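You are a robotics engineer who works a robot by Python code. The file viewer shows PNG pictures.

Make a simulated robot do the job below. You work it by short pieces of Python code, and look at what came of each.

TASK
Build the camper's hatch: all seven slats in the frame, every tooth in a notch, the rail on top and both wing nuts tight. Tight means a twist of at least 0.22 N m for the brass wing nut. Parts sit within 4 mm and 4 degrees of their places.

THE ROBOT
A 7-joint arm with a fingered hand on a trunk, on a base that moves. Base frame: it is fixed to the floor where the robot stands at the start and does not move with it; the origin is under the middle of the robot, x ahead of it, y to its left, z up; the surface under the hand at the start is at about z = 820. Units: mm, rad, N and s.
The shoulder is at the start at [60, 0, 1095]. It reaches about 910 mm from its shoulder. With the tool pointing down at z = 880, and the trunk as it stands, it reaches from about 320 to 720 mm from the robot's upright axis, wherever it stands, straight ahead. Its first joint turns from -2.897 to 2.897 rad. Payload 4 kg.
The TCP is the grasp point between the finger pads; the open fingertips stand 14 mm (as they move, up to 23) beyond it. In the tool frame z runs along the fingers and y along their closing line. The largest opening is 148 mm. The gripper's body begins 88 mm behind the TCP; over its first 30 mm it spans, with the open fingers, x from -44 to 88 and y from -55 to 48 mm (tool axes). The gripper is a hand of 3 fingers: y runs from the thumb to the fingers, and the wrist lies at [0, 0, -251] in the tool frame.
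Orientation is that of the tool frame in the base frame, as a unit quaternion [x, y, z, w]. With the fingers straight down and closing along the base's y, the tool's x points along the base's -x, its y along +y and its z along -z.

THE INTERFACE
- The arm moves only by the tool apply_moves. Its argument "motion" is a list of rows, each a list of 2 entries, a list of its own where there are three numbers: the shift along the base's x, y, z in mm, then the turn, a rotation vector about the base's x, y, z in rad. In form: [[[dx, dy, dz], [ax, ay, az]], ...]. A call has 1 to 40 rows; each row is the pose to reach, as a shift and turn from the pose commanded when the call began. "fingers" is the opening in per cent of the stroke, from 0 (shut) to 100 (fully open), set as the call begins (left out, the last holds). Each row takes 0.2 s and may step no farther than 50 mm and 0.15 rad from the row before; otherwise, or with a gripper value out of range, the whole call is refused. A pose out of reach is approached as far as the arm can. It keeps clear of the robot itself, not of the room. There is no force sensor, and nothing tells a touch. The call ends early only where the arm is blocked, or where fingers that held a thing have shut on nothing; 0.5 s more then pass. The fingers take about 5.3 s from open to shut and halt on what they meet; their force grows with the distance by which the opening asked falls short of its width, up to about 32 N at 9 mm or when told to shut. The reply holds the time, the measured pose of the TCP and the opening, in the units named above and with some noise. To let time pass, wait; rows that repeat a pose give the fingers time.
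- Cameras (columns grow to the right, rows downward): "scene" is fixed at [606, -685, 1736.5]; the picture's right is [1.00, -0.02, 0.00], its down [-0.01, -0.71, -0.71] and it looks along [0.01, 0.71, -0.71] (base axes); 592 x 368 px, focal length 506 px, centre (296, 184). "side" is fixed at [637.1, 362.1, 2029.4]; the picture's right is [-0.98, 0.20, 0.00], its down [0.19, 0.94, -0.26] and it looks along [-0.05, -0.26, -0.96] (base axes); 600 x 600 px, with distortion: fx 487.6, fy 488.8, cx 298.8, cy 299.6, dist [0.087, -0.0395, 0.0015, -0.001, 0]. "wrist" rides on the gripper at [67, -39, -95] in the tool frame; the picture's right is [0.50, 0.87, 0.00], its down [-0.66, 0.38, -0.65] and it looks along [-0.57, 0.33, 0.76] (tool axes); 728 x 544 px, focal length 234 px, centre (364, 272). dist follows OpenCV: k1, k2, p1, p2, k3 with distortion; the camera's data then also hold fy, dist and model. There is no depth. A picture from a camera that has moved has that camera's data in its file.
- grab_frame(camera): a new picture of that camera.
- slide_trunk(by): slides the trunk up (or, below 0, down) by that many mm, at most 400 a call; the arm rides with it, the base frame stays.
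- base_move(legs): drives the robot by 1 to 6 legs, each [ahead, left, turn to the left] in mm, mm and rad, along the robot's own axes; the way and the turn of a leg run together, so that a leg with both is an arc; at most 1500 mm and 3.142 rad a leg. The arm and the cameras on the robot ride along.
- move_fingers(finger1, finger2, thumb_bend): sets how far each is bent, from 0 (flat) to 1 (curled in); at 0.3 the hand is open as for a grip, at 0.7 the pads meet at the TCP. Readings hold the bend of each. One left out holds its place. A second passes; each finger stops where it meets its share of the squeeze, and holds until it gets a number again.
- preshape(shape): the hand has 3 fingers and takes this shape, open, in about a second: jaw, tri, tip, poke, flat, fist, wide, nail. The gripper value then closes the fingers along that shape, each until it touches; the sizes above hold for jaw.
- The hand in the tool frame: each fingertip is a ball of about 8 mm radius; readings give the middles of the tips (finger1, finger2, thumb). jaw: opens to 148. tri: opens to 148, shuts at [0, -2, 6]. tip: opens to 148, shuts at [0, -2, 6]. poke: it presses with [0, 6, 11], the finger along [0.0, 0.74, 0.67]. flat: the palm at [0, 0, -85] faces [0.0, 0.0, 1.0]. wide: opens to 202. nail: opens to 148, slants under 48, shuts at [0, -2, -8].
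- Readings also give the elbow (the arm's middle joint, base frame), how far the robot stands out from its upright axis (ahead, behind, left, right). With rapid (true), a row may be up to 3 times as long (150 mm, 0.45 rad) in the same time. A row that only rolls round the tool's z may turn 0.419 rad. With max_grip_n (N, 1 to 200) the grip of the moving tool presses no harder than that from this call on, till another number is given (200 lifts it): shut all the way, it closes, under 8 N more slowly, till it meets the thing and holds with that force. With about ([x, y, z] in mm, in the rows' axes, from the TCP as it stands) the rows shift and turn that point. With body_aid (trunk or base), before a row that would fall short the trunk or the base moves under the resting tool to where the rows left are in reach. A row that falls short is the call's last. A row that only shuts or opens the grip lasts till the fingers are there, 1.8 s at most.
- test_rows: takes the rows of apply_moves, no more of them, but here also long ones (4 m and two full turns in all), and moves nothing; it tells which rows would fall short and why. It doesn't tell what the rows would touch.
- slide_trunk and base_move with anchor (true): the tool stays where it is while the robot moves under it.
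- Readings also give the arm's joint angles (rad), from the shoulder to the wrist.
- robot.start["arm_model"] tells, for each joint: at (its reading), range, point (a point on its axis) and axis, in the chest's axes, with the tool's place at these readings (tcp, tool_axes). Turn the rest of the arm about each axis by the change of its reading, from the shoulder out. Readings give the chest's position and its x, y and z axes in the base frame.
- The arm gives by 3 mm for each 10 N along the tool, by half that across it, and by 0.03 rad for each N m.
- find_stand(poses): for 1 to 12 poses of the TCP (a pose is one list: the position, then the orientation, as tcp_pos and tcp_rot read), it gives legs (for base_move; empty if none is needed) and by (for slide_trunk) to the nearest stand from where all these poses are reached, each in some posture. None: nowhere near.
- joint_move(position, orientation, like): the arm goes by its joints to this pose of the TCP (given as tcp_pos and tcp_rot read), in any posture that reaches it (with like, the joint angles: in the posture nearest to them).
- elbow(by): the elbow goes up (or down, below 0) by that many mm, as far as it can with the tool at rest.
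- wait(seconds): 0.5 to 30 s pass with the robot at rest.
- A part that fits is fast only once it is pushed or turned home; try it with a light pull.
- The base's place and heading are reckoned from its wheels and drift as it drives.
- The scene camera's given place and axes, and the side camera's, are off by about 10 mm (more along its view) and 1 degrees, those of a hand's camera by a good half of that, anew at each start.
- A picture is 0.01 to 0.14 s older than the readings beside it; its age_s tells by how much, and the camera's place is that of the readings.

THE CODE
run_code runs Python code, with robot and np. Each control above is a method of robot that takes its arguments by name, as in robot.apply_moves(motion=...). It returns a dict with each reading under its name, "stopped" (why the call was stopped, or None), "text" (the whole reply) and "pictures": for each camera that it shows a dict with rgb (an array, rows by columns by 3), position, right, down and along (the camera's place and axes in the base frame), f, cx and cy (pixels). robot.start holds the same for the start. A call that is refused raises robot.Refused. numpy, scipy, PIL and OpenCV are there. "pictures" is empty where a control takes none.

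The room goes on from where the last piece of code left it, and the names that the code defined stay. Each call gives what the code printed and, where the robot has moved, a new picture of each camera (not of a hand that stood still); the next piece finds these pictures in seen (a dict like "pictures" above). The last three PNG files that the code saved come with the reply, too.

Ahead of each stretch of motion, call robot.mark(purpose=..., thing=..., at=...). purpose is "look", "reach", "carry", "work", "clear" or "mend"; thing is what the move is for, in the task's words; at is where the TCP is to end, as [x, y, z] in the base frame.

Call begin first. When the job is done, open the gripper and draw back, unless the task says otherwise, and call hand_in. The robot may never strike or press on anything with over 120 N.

Request:
begin()

```text
The code runs in /workdir/runs/start0.
time: 0.0
tcp_pos: [371.3, -136.5, 1222.6]
tcp_rot: [-0.001, 1.0, 0.001, 0.0]
opening: 148.0
shape: jaw
bend: [0.3, 0.3, 0.3]
fingertips: [[71.2, 40.8, 6.2], [-71.7, 41.0, 5.9], [0.4, -81.8, 5.6]]
joint angles: [0.349, -0.058, -0.063, 1.618, -0.003, 1.581, -1.983]
elbow: [75.1, -6.5, 1432.5]
trunk travel left (down, up): [-530.0, 60.0]
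robot x, y, heading: [0.7, 1.2, 0.003]
stands out: [454.0, 285.0, 335.0, 261.0]
chest position: [0.3, 2.0, 1094.5]
chest axes: [[1.0, 0.0, 0.0], [0.0, 1.0, 0.0], [0.0, 0.0, 1.0]]
at 0 s; pictures: scene, wrist, side
```

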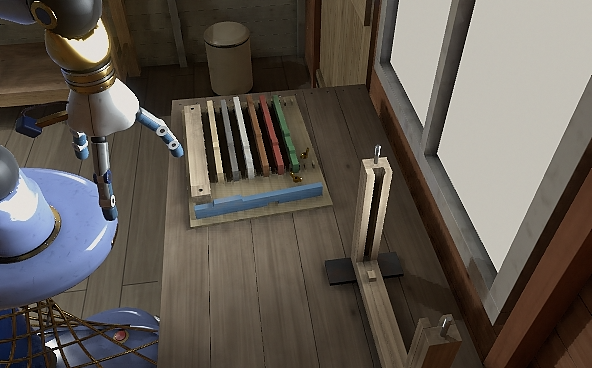

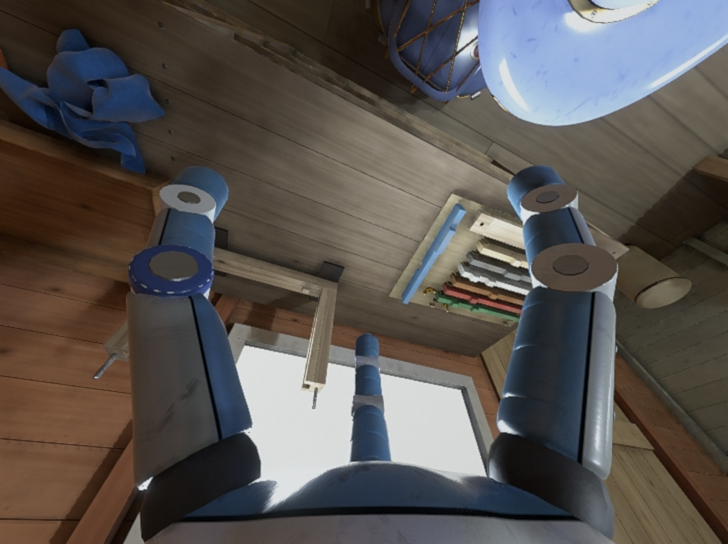

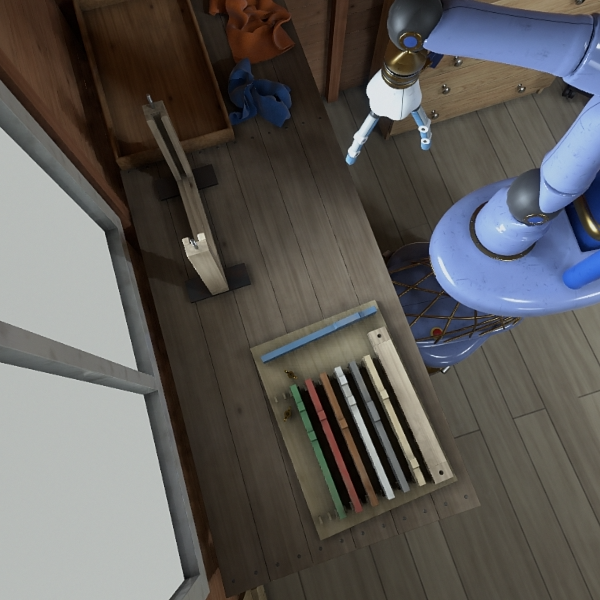

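```python
from PIL import Image
import cv2, json
print(robot.start.keys())
P=robot.start['pictures']
for k,v in P.items():
    print(k,{a:(b if a!='rgb' else b.shape) for a,b in v.items()})
print(robot.start['arm_model'])
def crop(pic,box,scale,name):
    im=Image.fromarray(pic['rgb'] if isinstance(pic,dict) else pic).crop(box)
    im=im.resize((int(im.width*scale),int(im.height*scale)),Image.BICUBIC); im.save(name)
crop(P['scene'],(170,80,350,240),6,'a.png')
crop(P['side'],(240,290,470,550),4.5,'b.png')
crop(P['side'],(120,80,280,320),4.5,'c.png')
```

```text
dict_keys(['stopped', 'text', 'time', 'tcp_pos', 'tcp_rot', 'opening', 'shape', 'bend', 'fingertips', 'joint angles', 'elbow', 'trunk travel left (down, up)', 'robot x, y, heading', 'stands out', 'chest position', 'chest axes', 'pictures', 'arm_model'])
scene {'position': array([ 606. , -685. , 1736.5]), 'right': array([ 0.9999, -0.0156,  0.    ]), 'down': array([-0.011 , -0.7053, -0.7088]), 'along': array([ 0.011 ,  0.7087, -0.7054]), 'f': 505.5, 'cx': 296.0, 'cy': 184.0, 'age_s': 0.044, 'rgb': (368, 592, 3)}
wrist {'position': array([ 303.7, -176.1, 1318. ]), 'right': array([-0.5005,  0.8657, -0.0015]), 'down': array([0.6551, 0.3799, 0.6531]), 'along': array([ 0.5659,  0.3259, -0.7572]), 'f': 234.0, 'cx': 364.0, 'cy': 272.0, 'age_s': 0.041, 'rgb': (544, 728, 3)}
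side {'position': array([ 637.1,  362.1, 2029.4]), 'right': array([-0.9794,  0.2018,  0.    ]), 'down': array([ 0.1946,  0.9445, -0.2648]), 'along': array([-0.0534, -0.2594, -0.9643]), 'f': 487.6, 'cx': 298.8, 'cy': 299.6, 'fy': 488.8, 'dist': array([ 0.087 , -0.0395,  0.0015, -0.001 ,  0.    ]), 'model': 'radial', 'age_s': 0.1, 'rgb': (600, 600, 3)}
{'at': [0.34924, -0.05725, -0.06248, 1.61722, -0.00367, 1.58162, -1.98252], 'range': [[-2.86234, 2.86234], [-1.46608, 2.05949], [-2.56563, 2.56563], [0.03491, 2.56563], [-2.86234, 2.86234], [-2.00713, 2.00713], [-3.00197, 3.00197]], 'point': [[60.0, 0.0, -161.7], [60.0, 0.0, 0.2], [54.6, 1.9, 101.0], [75.3, -8.1, 338.3], [169.7, -49.4, 375.9], [371.3, -137.4, 378.3], [371.2, -137.4, 308.3]], 'axis': [[0.0, 0.0, -1.0], [0.3422, 0.9396, 0.0], [-0.0537, 0.0195, 0.9984], [0.4002, 0.9164, 0.0036], [0.9164, -0.4002, 0.0107], [0.4002, 0.9164, 0.0], [-0.0001, 0.0, -1.0]], 'slides': [False, False, False, False, False, False, False], 'tcp': [371.2, -137.4, 127.6], 'tool_axes': [[-1.0, 0.0, 0.0001], [0.0, 1.0, 0.0], [-0.0001, 0.0, -1.0]]}
at 0 s; pictures: a.png, b.png, c.png
```

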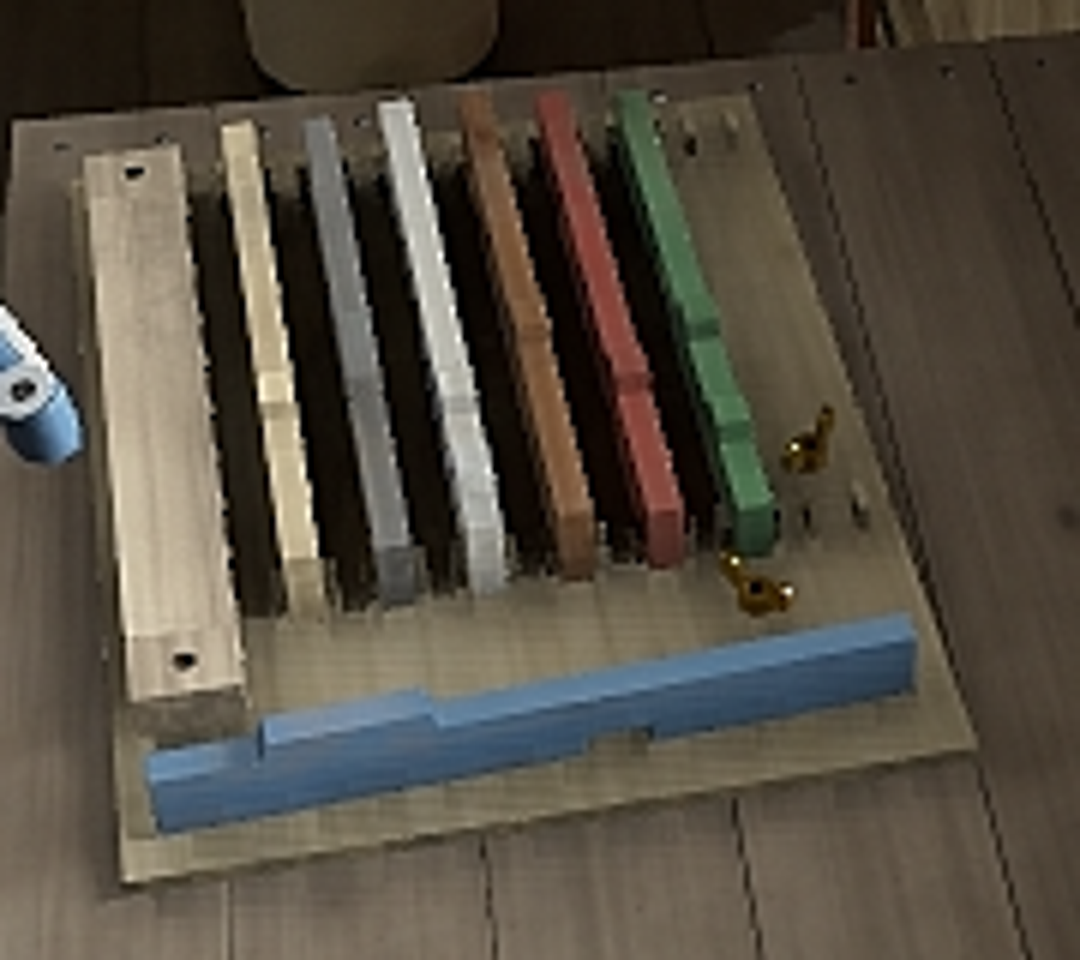

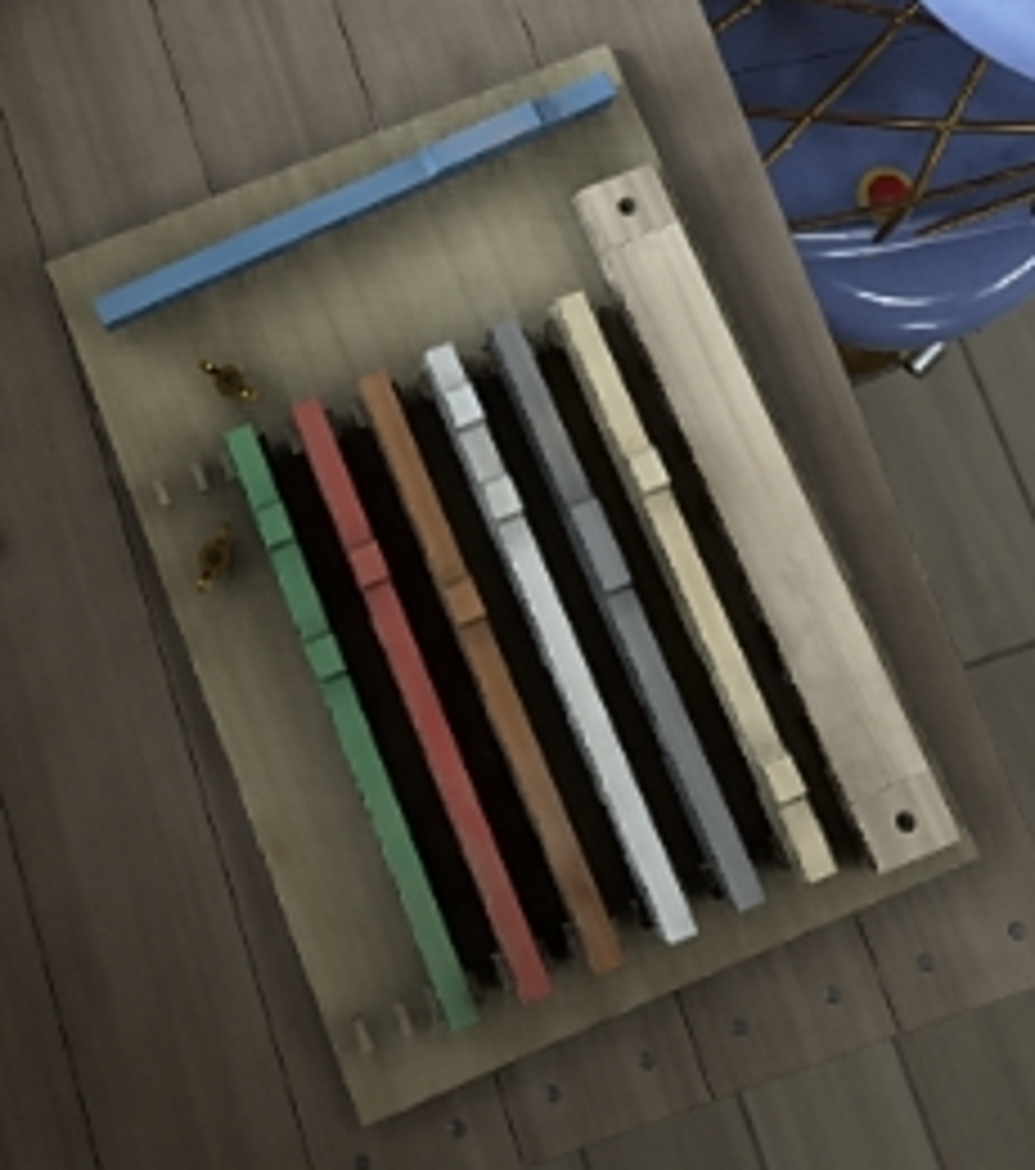

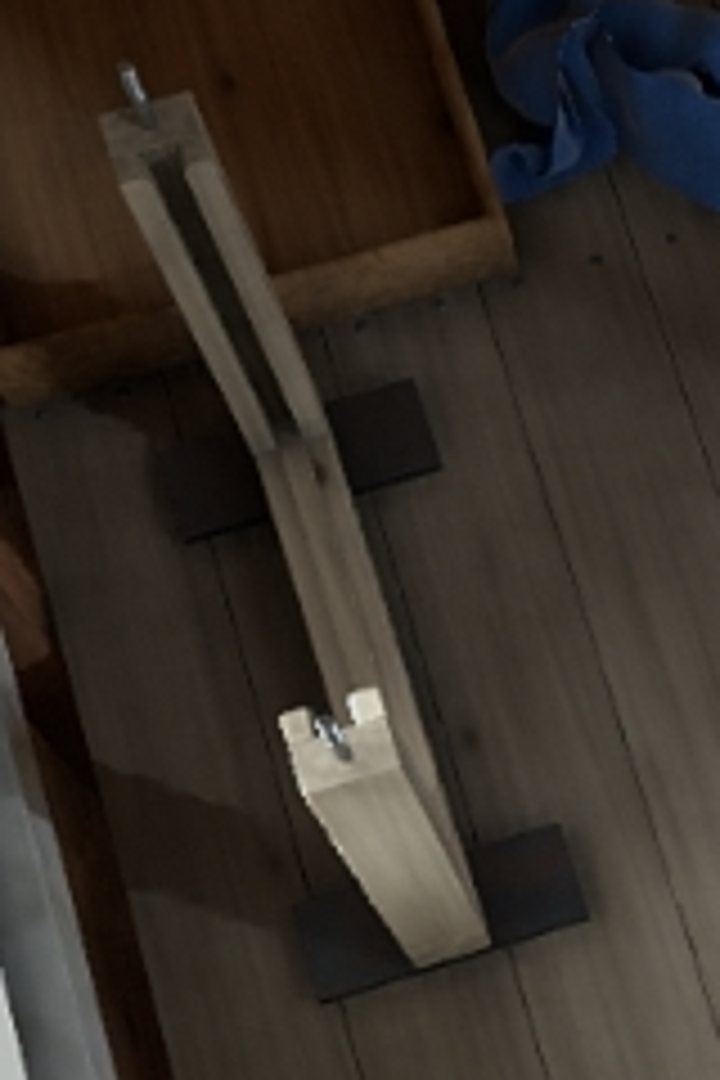

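```python
def avg(cam,n=12):
    acc=None
    for i in range(n):
        r=robot.grab_frame(camera=cam); p=r['pictures'][cam]
        a=p['rgb'].astype(np.float32); acc=a if acc is None else acc+a
    q=dict(p); q['f32']=acc/n; q['rgb']=np.clip(acc/n+.5,0,255).astype(np.uint8); q['t']=r.get('time')
    return q
S0=avg('scene'); D0=avg('side'); W0=avg('wrist')
print(S0['t'],D0['t'],W0['t'])
def crop(pic,box,scale,name,gamma=1.0,grid=None,pts=None):
    a=pic['f32'] if isinstance(pic,dict) and 'f32' in pic else (pic['rgb'] if isinstance(pic,dict) else pic).astype(np.float32)
    x0,y0,x1,y1=box
    a=a[y0:y1,x0:x1]
    a=cv2.resize(a,None,fx=scale,fy=scale,interpolation=cv2.INTER_CUBIC)
    a=(np.clip(a/255,0,1)**gamma*255).astype(np.uint8).copy()
    if grid:
        for x in range((x0//grid+1)*grid,x1,grid):
            X=int((x-x0+.5)*scale); cv2.line(a,(X,0),(X,8),(255,255,0),1); cv2.putText(a,str(x),(X-12,20),0,0.38,(255,255,0),1)
        for y in range((y0//grid+1)*grid,y1,grid):
            Y=int((y-y0+.5)*scale); cv2.line(a,(0,Y),(8,Y),(255,255,0),1); cv2.putText(a,str(y),(10,Y+4),0,0.38,(255,255,0),1)
    if pts is not None:
        for p in pts:
            cv2.drawMarker(a,(int((p[0]-x0+.5)*scale),int((p[1]-y0+.5)*scale)),(255,0,255),cv2.MARKER_CROSS,8,1)
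    Image.fromarray(a).save(name)
crop(S0,(310,130,480,368),5,'a.png',0.7,10)
crop(W0,(380,180,640,340),5,'b.png',0.7,10)
crop(W0,(80,210,360,420),4.5,'c.png',0.7,10)
```

```text
None None None
at 0 s; pictures: a.png, b.png, c.png
```

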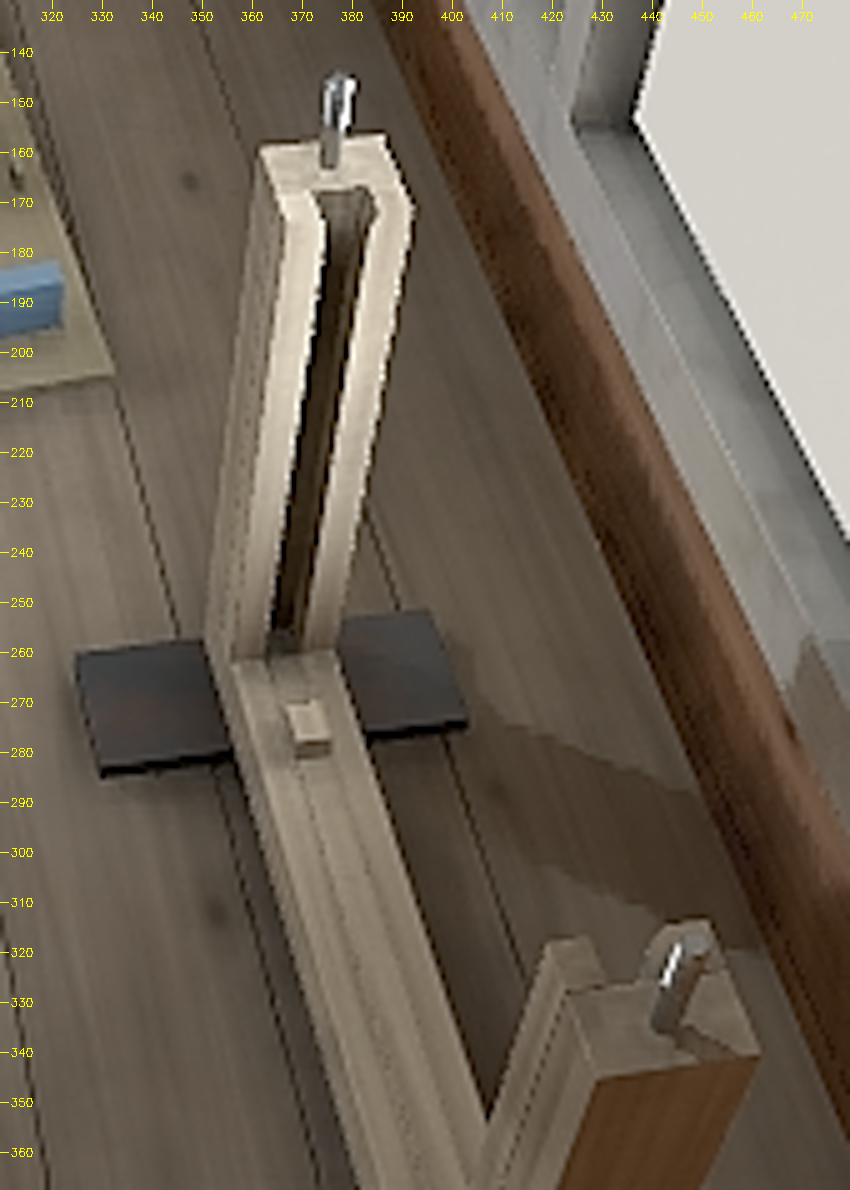

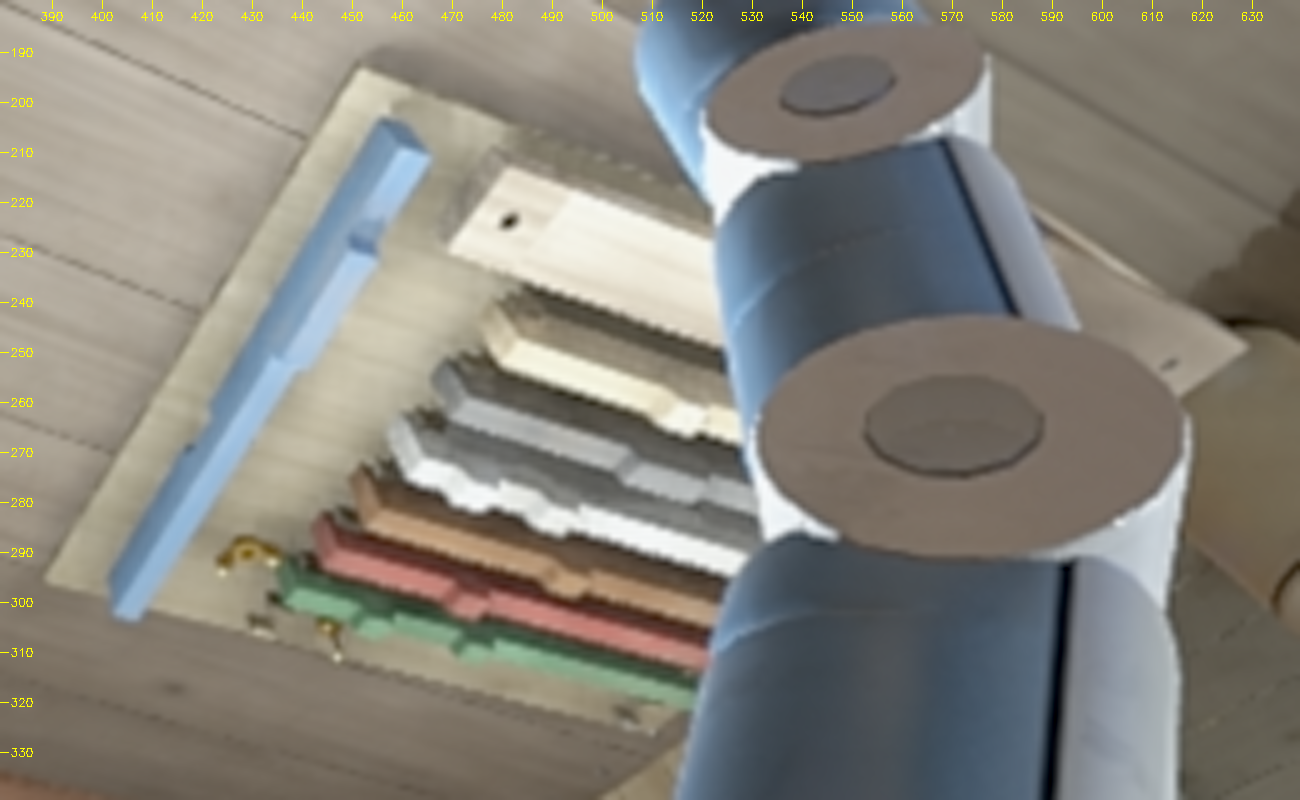

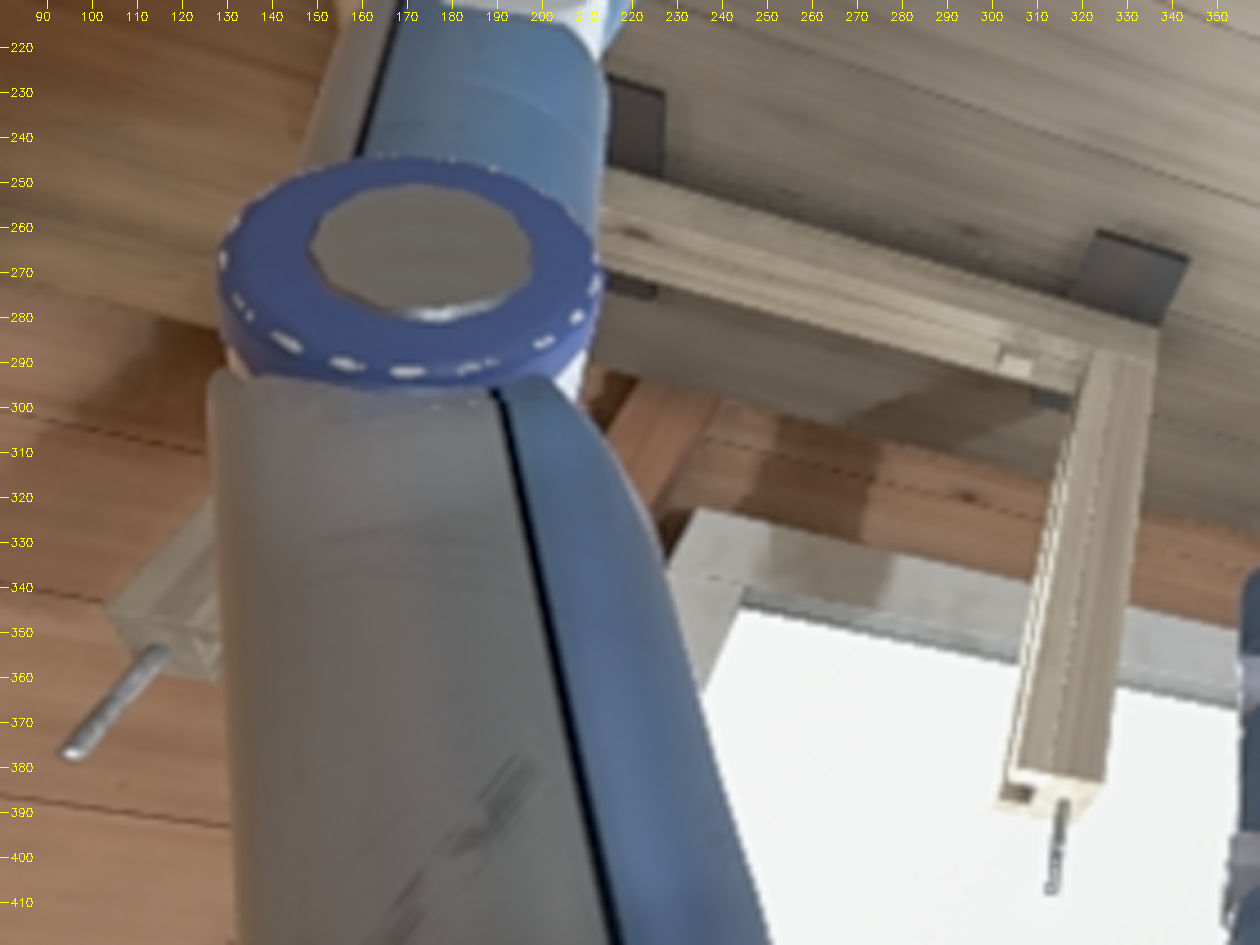

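```python
crop(S0,(175,85,340,235),7,'a.png',0.6,10)
crop(D0,(245,292,405,432),8,'b.png',0.6,10)
crop(D0,(295,405,465,550),8,'c.png',0.6,10)
```

```text
at 0 s; pictures: a.png, b.png, c.png
```

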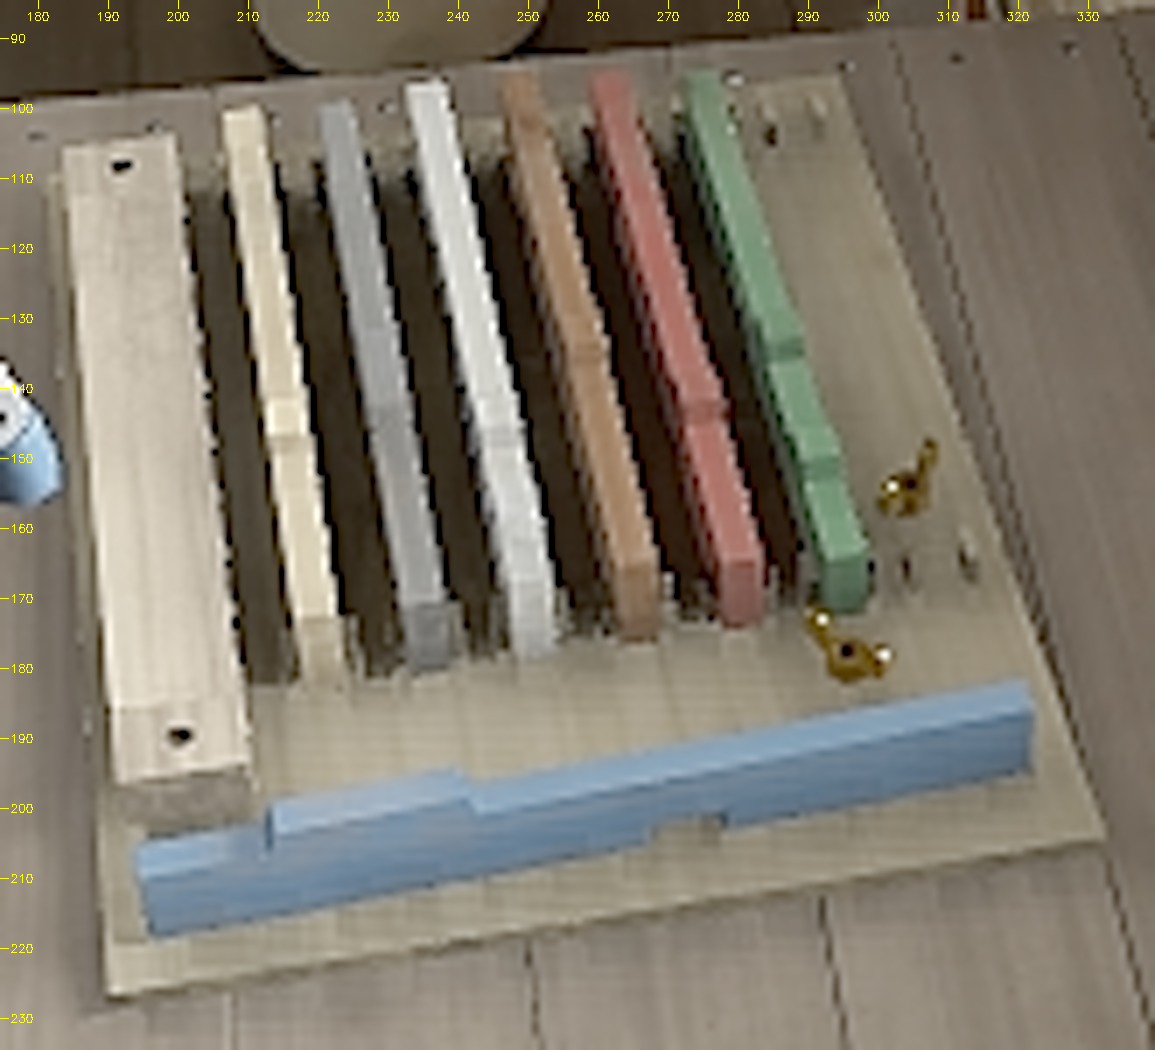

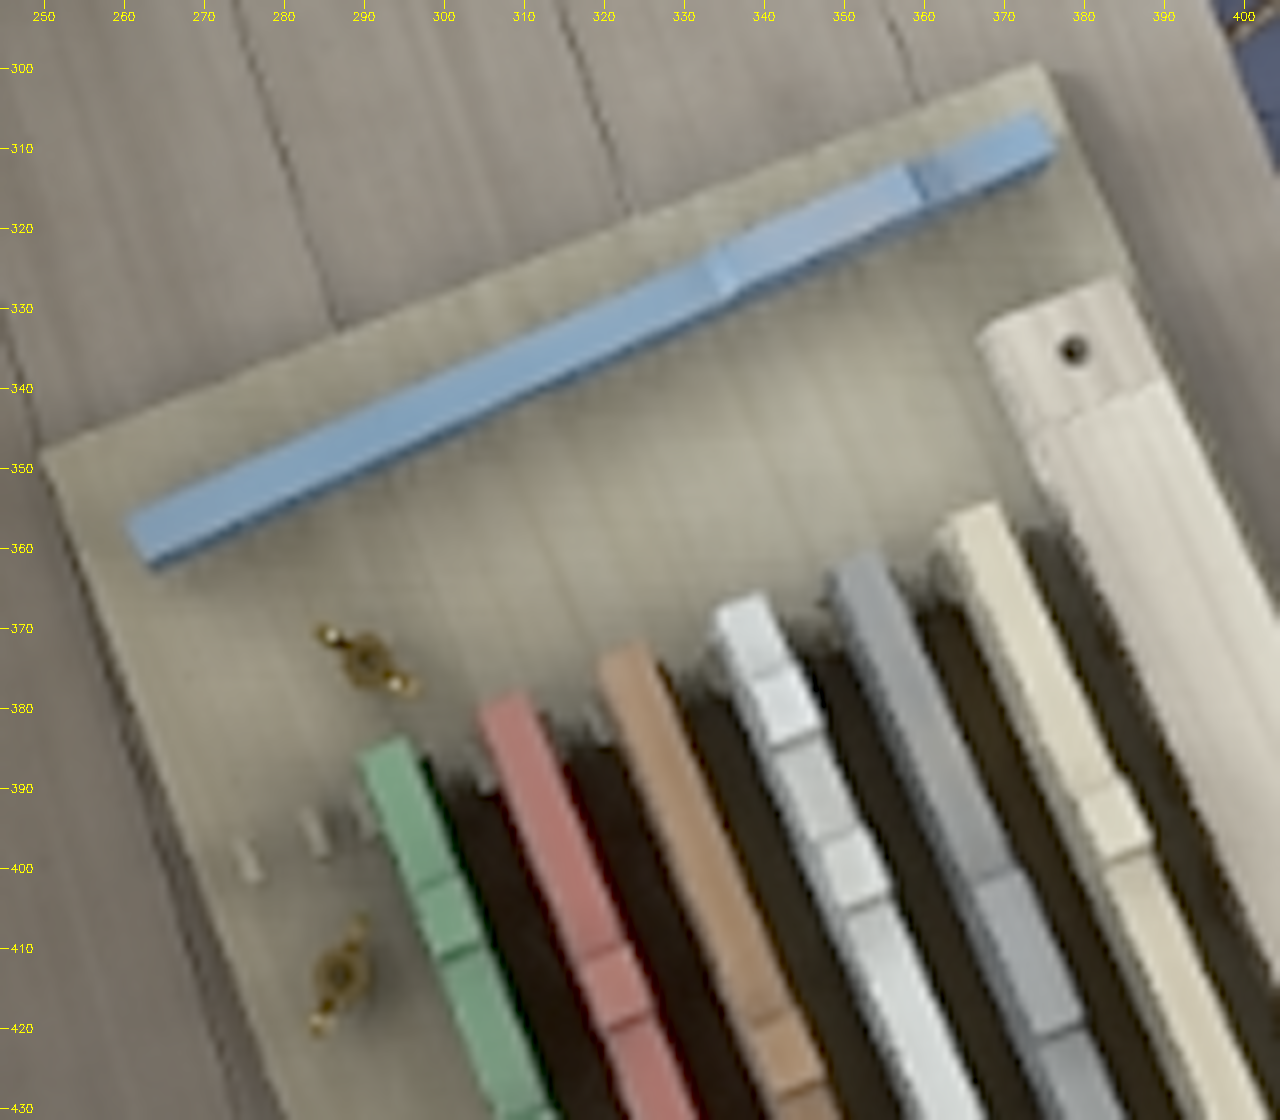

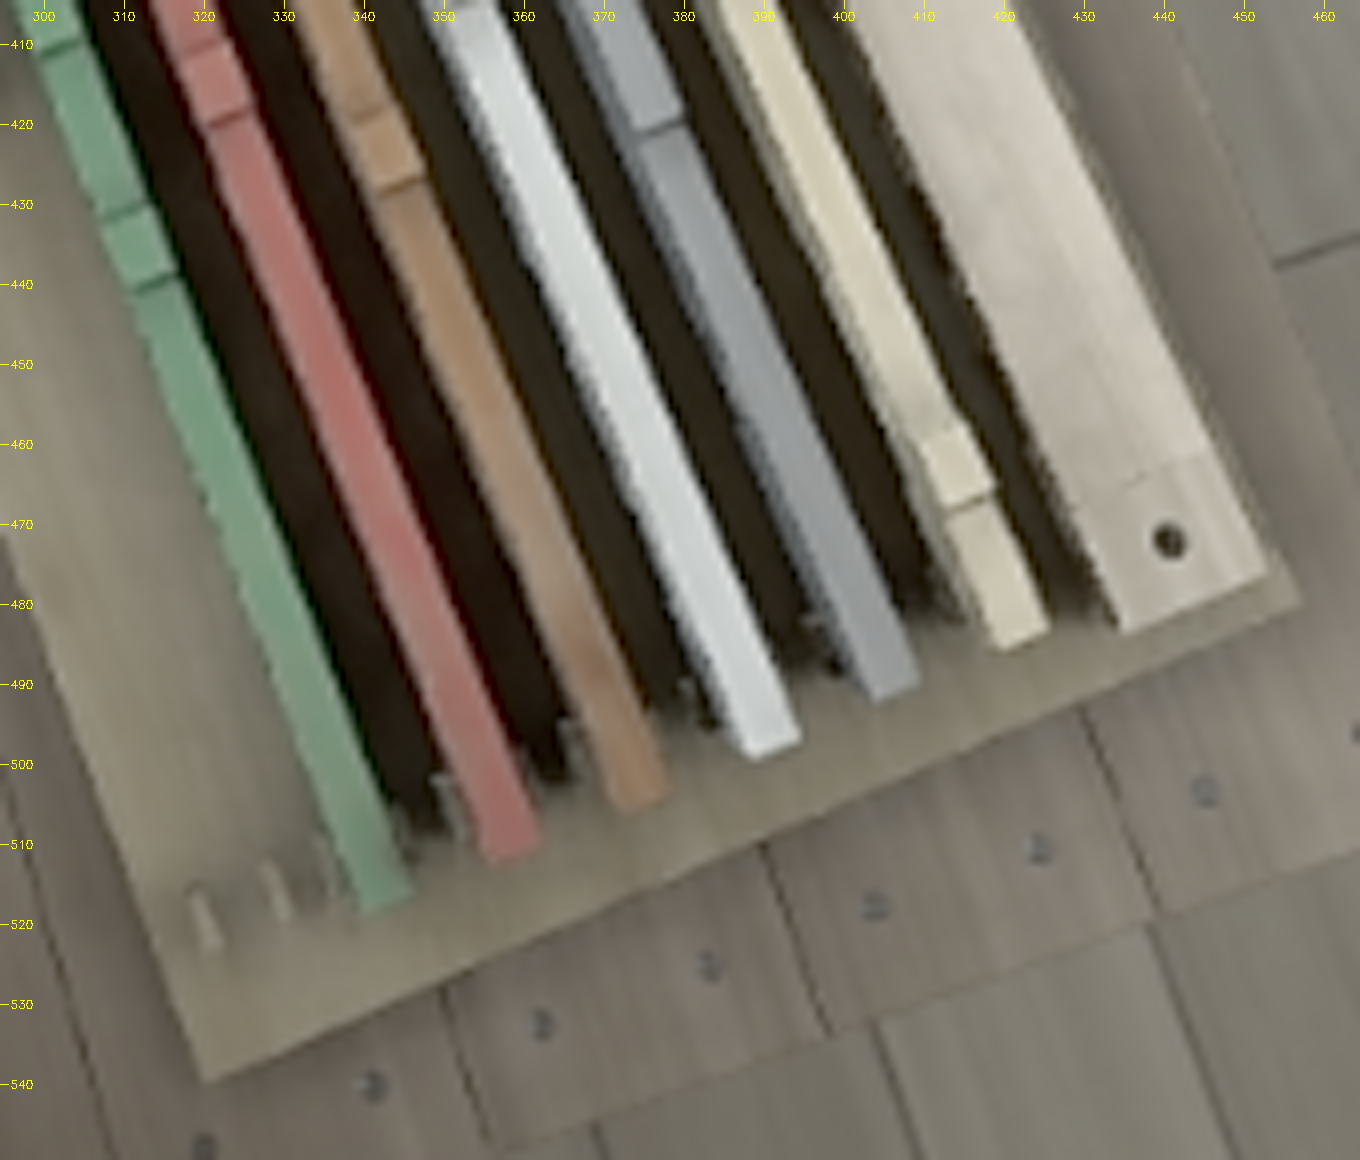

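```python
from scipy.spatial.transform import Rotation as Ro
from scipy.optimize import least_squares
np.set_printoptions(precision=2,suppress=True,linewidth=160)
def camR(c): return np.array([c['right'],c['down'],c['along']],float)
def proj(c,X):
    X=np.atleast_2d(np.asarray(X,float)); Y=(X-c['position'])@camR(c).T
    x=Y[:,0]/Y[:,2]; y=Y[:,1]/Y[:,2]
    if c.get('dist') is not None:
        k1,k2,p1,p2,k3=c['dist']; r2=x*x+y*y; g=1+k1*r2+k2*r2**2+k3*r2**3
        x,y=x*g+2*p1*x*y+p2*(r2+2*x*x), y*g+p1*(r2+2*y*y)+2*p2*x*y
    return np.c_[c['f']*x+c['cx'], c.get('fy',c['f'])*y+c['cy']]
def ray(c,uv):
    x=(uv[0]-c['cx'])/c['f']; y=(uv[1]-c['cy'])/c.get('fy',c['f'])
    if c.get('dist') is not None:
        x,y=cv2.undistortPoints(np.array([[[x,y]]],float),np.eye(3),np.array(c['dist']))[0,0]
    d=np.array([x,y,1])@camR(c); return d/np.linalg.norm(d)
def onz(c,uv,z):
    d=ray(c,uv); return c['position']+d*(z-c['position'][2])/d[2]
def tri(obs):
    A=np.zeros((3,3)); b=np.zeros(3)
    for c,uv in obs:
        d=ray(c,uv); M=np.eye(3)-np.outer(d,d); A+=M; b+=M@c['position']
    X=np.linalg.solve(A,b)
    return X,[np.round(proj(c,X)[0]-uv,1).tolist() for c,uv in obs]
def C(x0,y0,s): return lambda X,Y: np.array([x0+X/s-.5,y0+Y/s-.5])
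sa=C(175,85,7); db=C(245,292,8); dc=C(295,405,8); wb=C(380,180,5); sf=C(310,130,5); wf=C(80,210,4.5)
OBS={
'holeN':{'S':sa(181,735),'D':db(1074,350),'W0':wb(510,220)},
'holeF':{'S':sa(121,166),'D':dc(1169,541),'W0':wb(1170,363)},
'trayNL':{'S':sa(107,995),'D':db(1040,62),'W0':wb(360,67)},
'trayNR':{'S':sa(1105,836),'D':db(40,455),'W0':wb(46,580)},
'trayFR':{'S':sa(838,74),'D':dc(205,1084),'W0':wb(652,735)},
'nutA':{'S':sa(847,651),'D':db(366,661),'W0':wb(248,551)},
'nutB':{'S':sa(911,484),'D':db(339,975)},
'blueLN':{'S':sa(141,877),'D':db(1037,110),'W0':wb(405,149)},
'blueLF':{'S':sa(135,845),'D':db(1056,146),'W0':wb(431,157)},
'blueRN':{'S':sa(1034,710),'D':db(123,521),'W0':wb(113,616)},
'blueRF':{'S':sa(1025,679),'D':db(146,562),'W0':wb(138,622)},
'studLtop':{'S':sf(342,78),'W0':wf(1052,890)},
'studLbase':{'S':sf(331,166),'W0':wf(1063,800)},
'studRtop':{'S':sf(697,942),'W0':wf(70,752)},
'studRbase':{'S':sf(663,1030),'W0':wf(160,652)},
}
CAM={'S':S0,'D':D0,'W0':W0}
for k,o in OBS.items(): print(k,*tri([(CAM[c],uv) for c,uv in o.items()]))
crop(D0,(135,85,235,205),9,'a.png',0.55,10)
crop(D0,(165,215,265,315),10,'b.png',0.6,10)
```

```text
holeN [394.5  174.01 862.84] [[2.7, 1.0], [2.3, -0.9], [1.0, 0.4]]
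holeF [317.69 507.88 856.42] [[-1.8, 1.7], [11.0, 0.6], [-13.3, 6.8]]
trayNL [378.71  78.6  840.49] [[2.9, 0.1], [1.8, -0.9], [0.7, -0.6]]
trayNR [709.19 141.25 839.98] [[1.1, 1.5], [2.4, 0.4], [-0.3, 1.4]]
trayFR [627.39 585.45 842.  ] [[2.3, 2.4], [3.5, -0.4], [1.3, 1.8]]
nutA [623.02 222.89 849.48] [[1.6, 1.8], [2.6, -0.2], [0.4, 1.6]]
nutB [649.41 310.04 858.  ] [[2.0, -0.0], [2.2, -0.4]]
blueLN [390.53 101.33 873.04] [[2.5, 0.2], [1.8, -0.7], [0.4, -0.3]]
blueLF [387.55 113.49 874.2 ] [[2.6, 0.5], [1.9, -0.9], [0.8, -0.1]]
blueRN [686.35 170.67 872.19] [[1.6, 1.5], [2.4, -0.1], [0.3, 1.3]]
blueRF [682.64 184.57 873.56] [[1.1, 1.5], [2.1, 0.2], [0.0, 1.4]]
studLtop [ 758.99  -17.95 1158.34] [[-0.2, 3.2], [1.4, 3.0]]
studLbase [ 758.93  -20.26 1121.26] [[-0.2, 2.1], [0.9, 1.8]]
studRtop [ 806.99 -350.26 1156.19] [[-0.4, 0.9], [0.3, 0.8]]
studRbase [ 806.66 -351.77 1118.19] [[0.4, -0.8], [-0.4, -0.7]]
at 0 s; pictures: a.png, b.png
```

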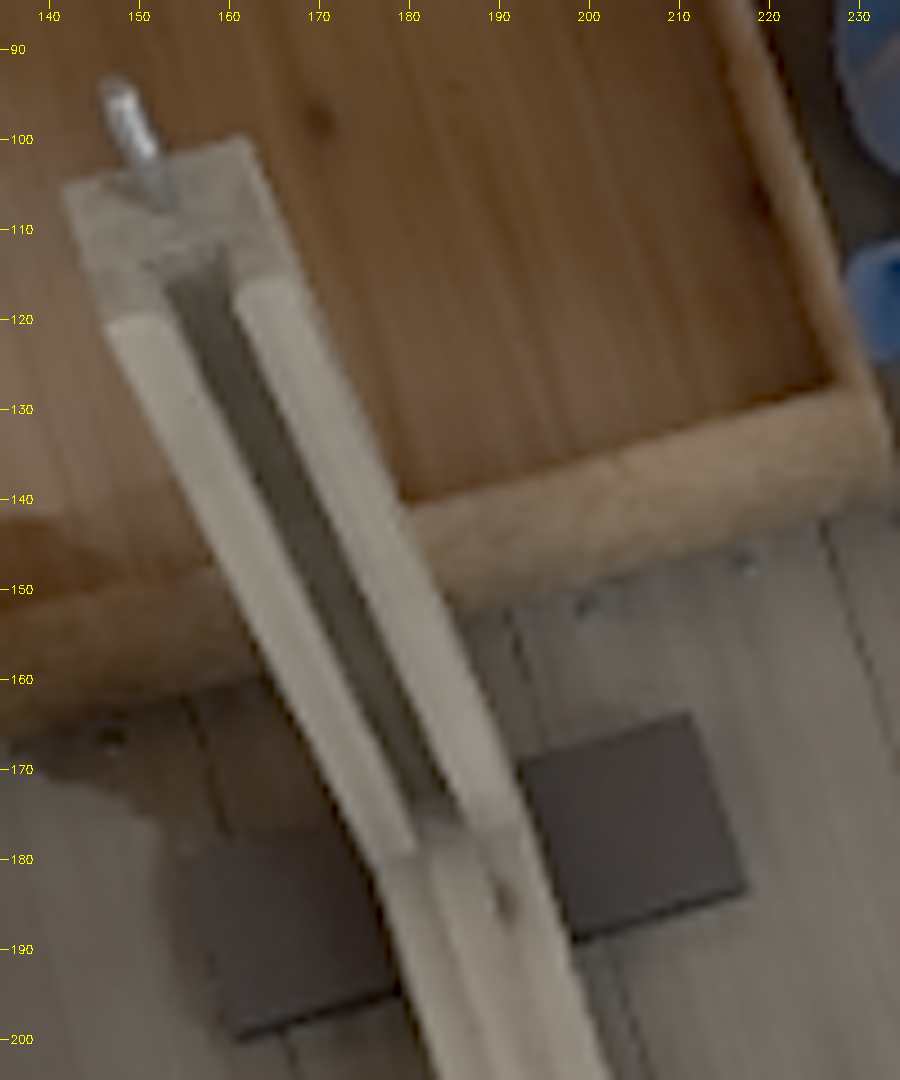

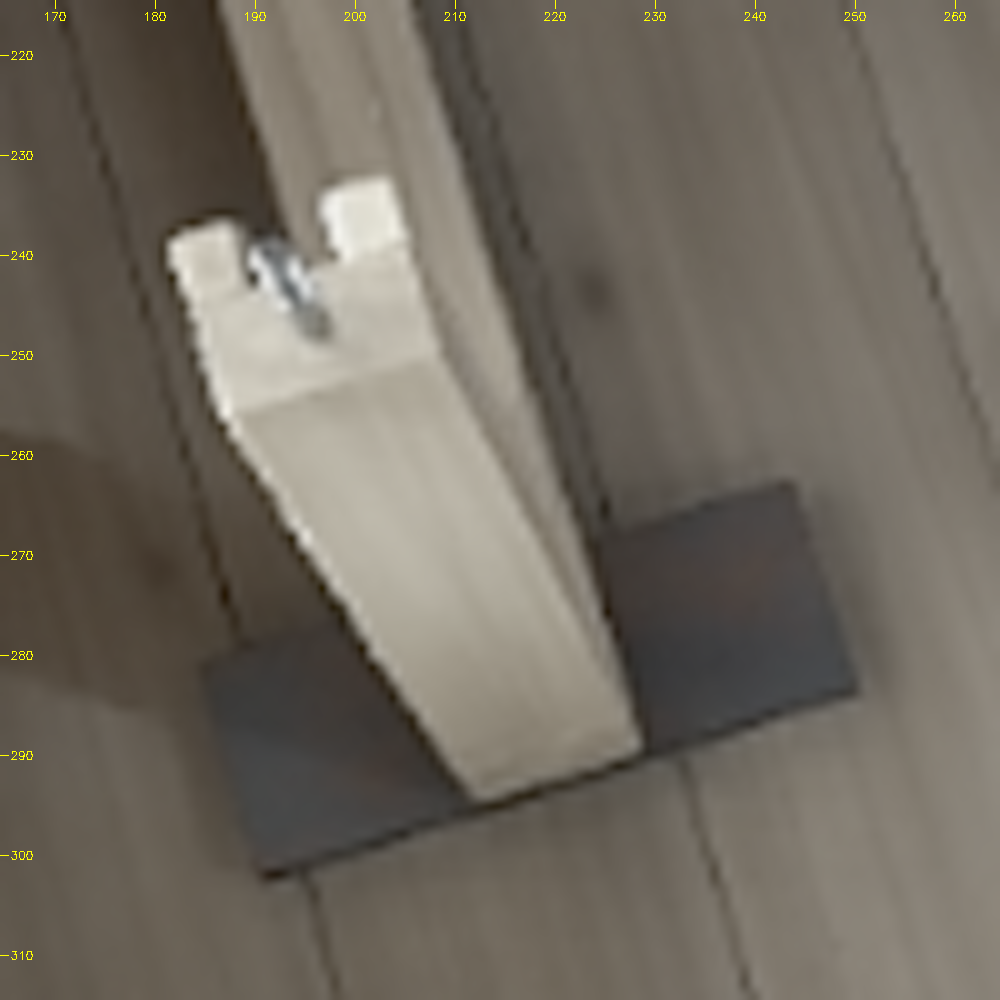

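```python
del OBS['holeF']['W0']
da=C(135,85,9); dd=C(165,215,10)
OBS['studRtop']['D']=da(116,88); OBS['studRbase']['D']=da(163,198)
OBS['studLtop']['D']=dd(268,253); OBS['studLbase']['D']=dd(315,326)
OBS['postL_oN']={'S':sf(259,146),'D':dd(443,355),'W0':wf(1106,781)}  # outer, near robot (small x)
OBS['postL_oF']={'S':sf(385,133),'D':dd(226,417)}
OBS['postR_oN']={'S':sf(597,1078),'D':da(248,136),'W0':wf(104,610)}
OBS['postR_oF']={'S':sf(762,1053),'D':da(62,186)}
OBS['footL_Ni']={'S':sf(100,768),'D':dd(793,479),'W0':wf(1097,233)}
OBS['footL_No']={'S':sf(75,653),'D':dd(858,686),'W0':wf(1189,259)}
OBS['footL_Fi']={'S':sf(469,719),'D':dd(199,664)}
OBS['footL_Fo']={'S':sf(428,609),'D':dd(258,874)}
def T_of(r): return np.array(r['tcp_pos'],float),Ro.from_quat(r['tcp_rot']).as_matrix()
p0,R0=T_of(robot.start)
tips=p0+np.array(robot.start['fingertips'])@R0.T
print(tips,proj(S0,tips),proj(D0,tips),proj(W0,tips))
crop(S0,(60,90,200,235),7,'a.png',0.8,10,proj(S0,tips))
crop(D0,(335,90,445,175),9,'b.png',0.8,10,proj(D0,tips))
crop(W0,(100,120,650,480),2,'c.png',0.8,20,proj(W0,tips))
```

```text
[[ 300.02  -95.83 1216.48]
 [ 442.92  -95.34 1216.78]
 [ 371.06 -218.29 1216.84]] [[ 92.03 155.79]
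 [184.75 154.48]
 [119.78 214.38]] [[426.08 147.82]
 [351.38 162.4 ]
 [373.45  98.75]] [[529.71 183.41]
 [364.49 343.81]
 [201.58 184.01]]
at 0 s; pictures: a.png, b.png, c.png
```

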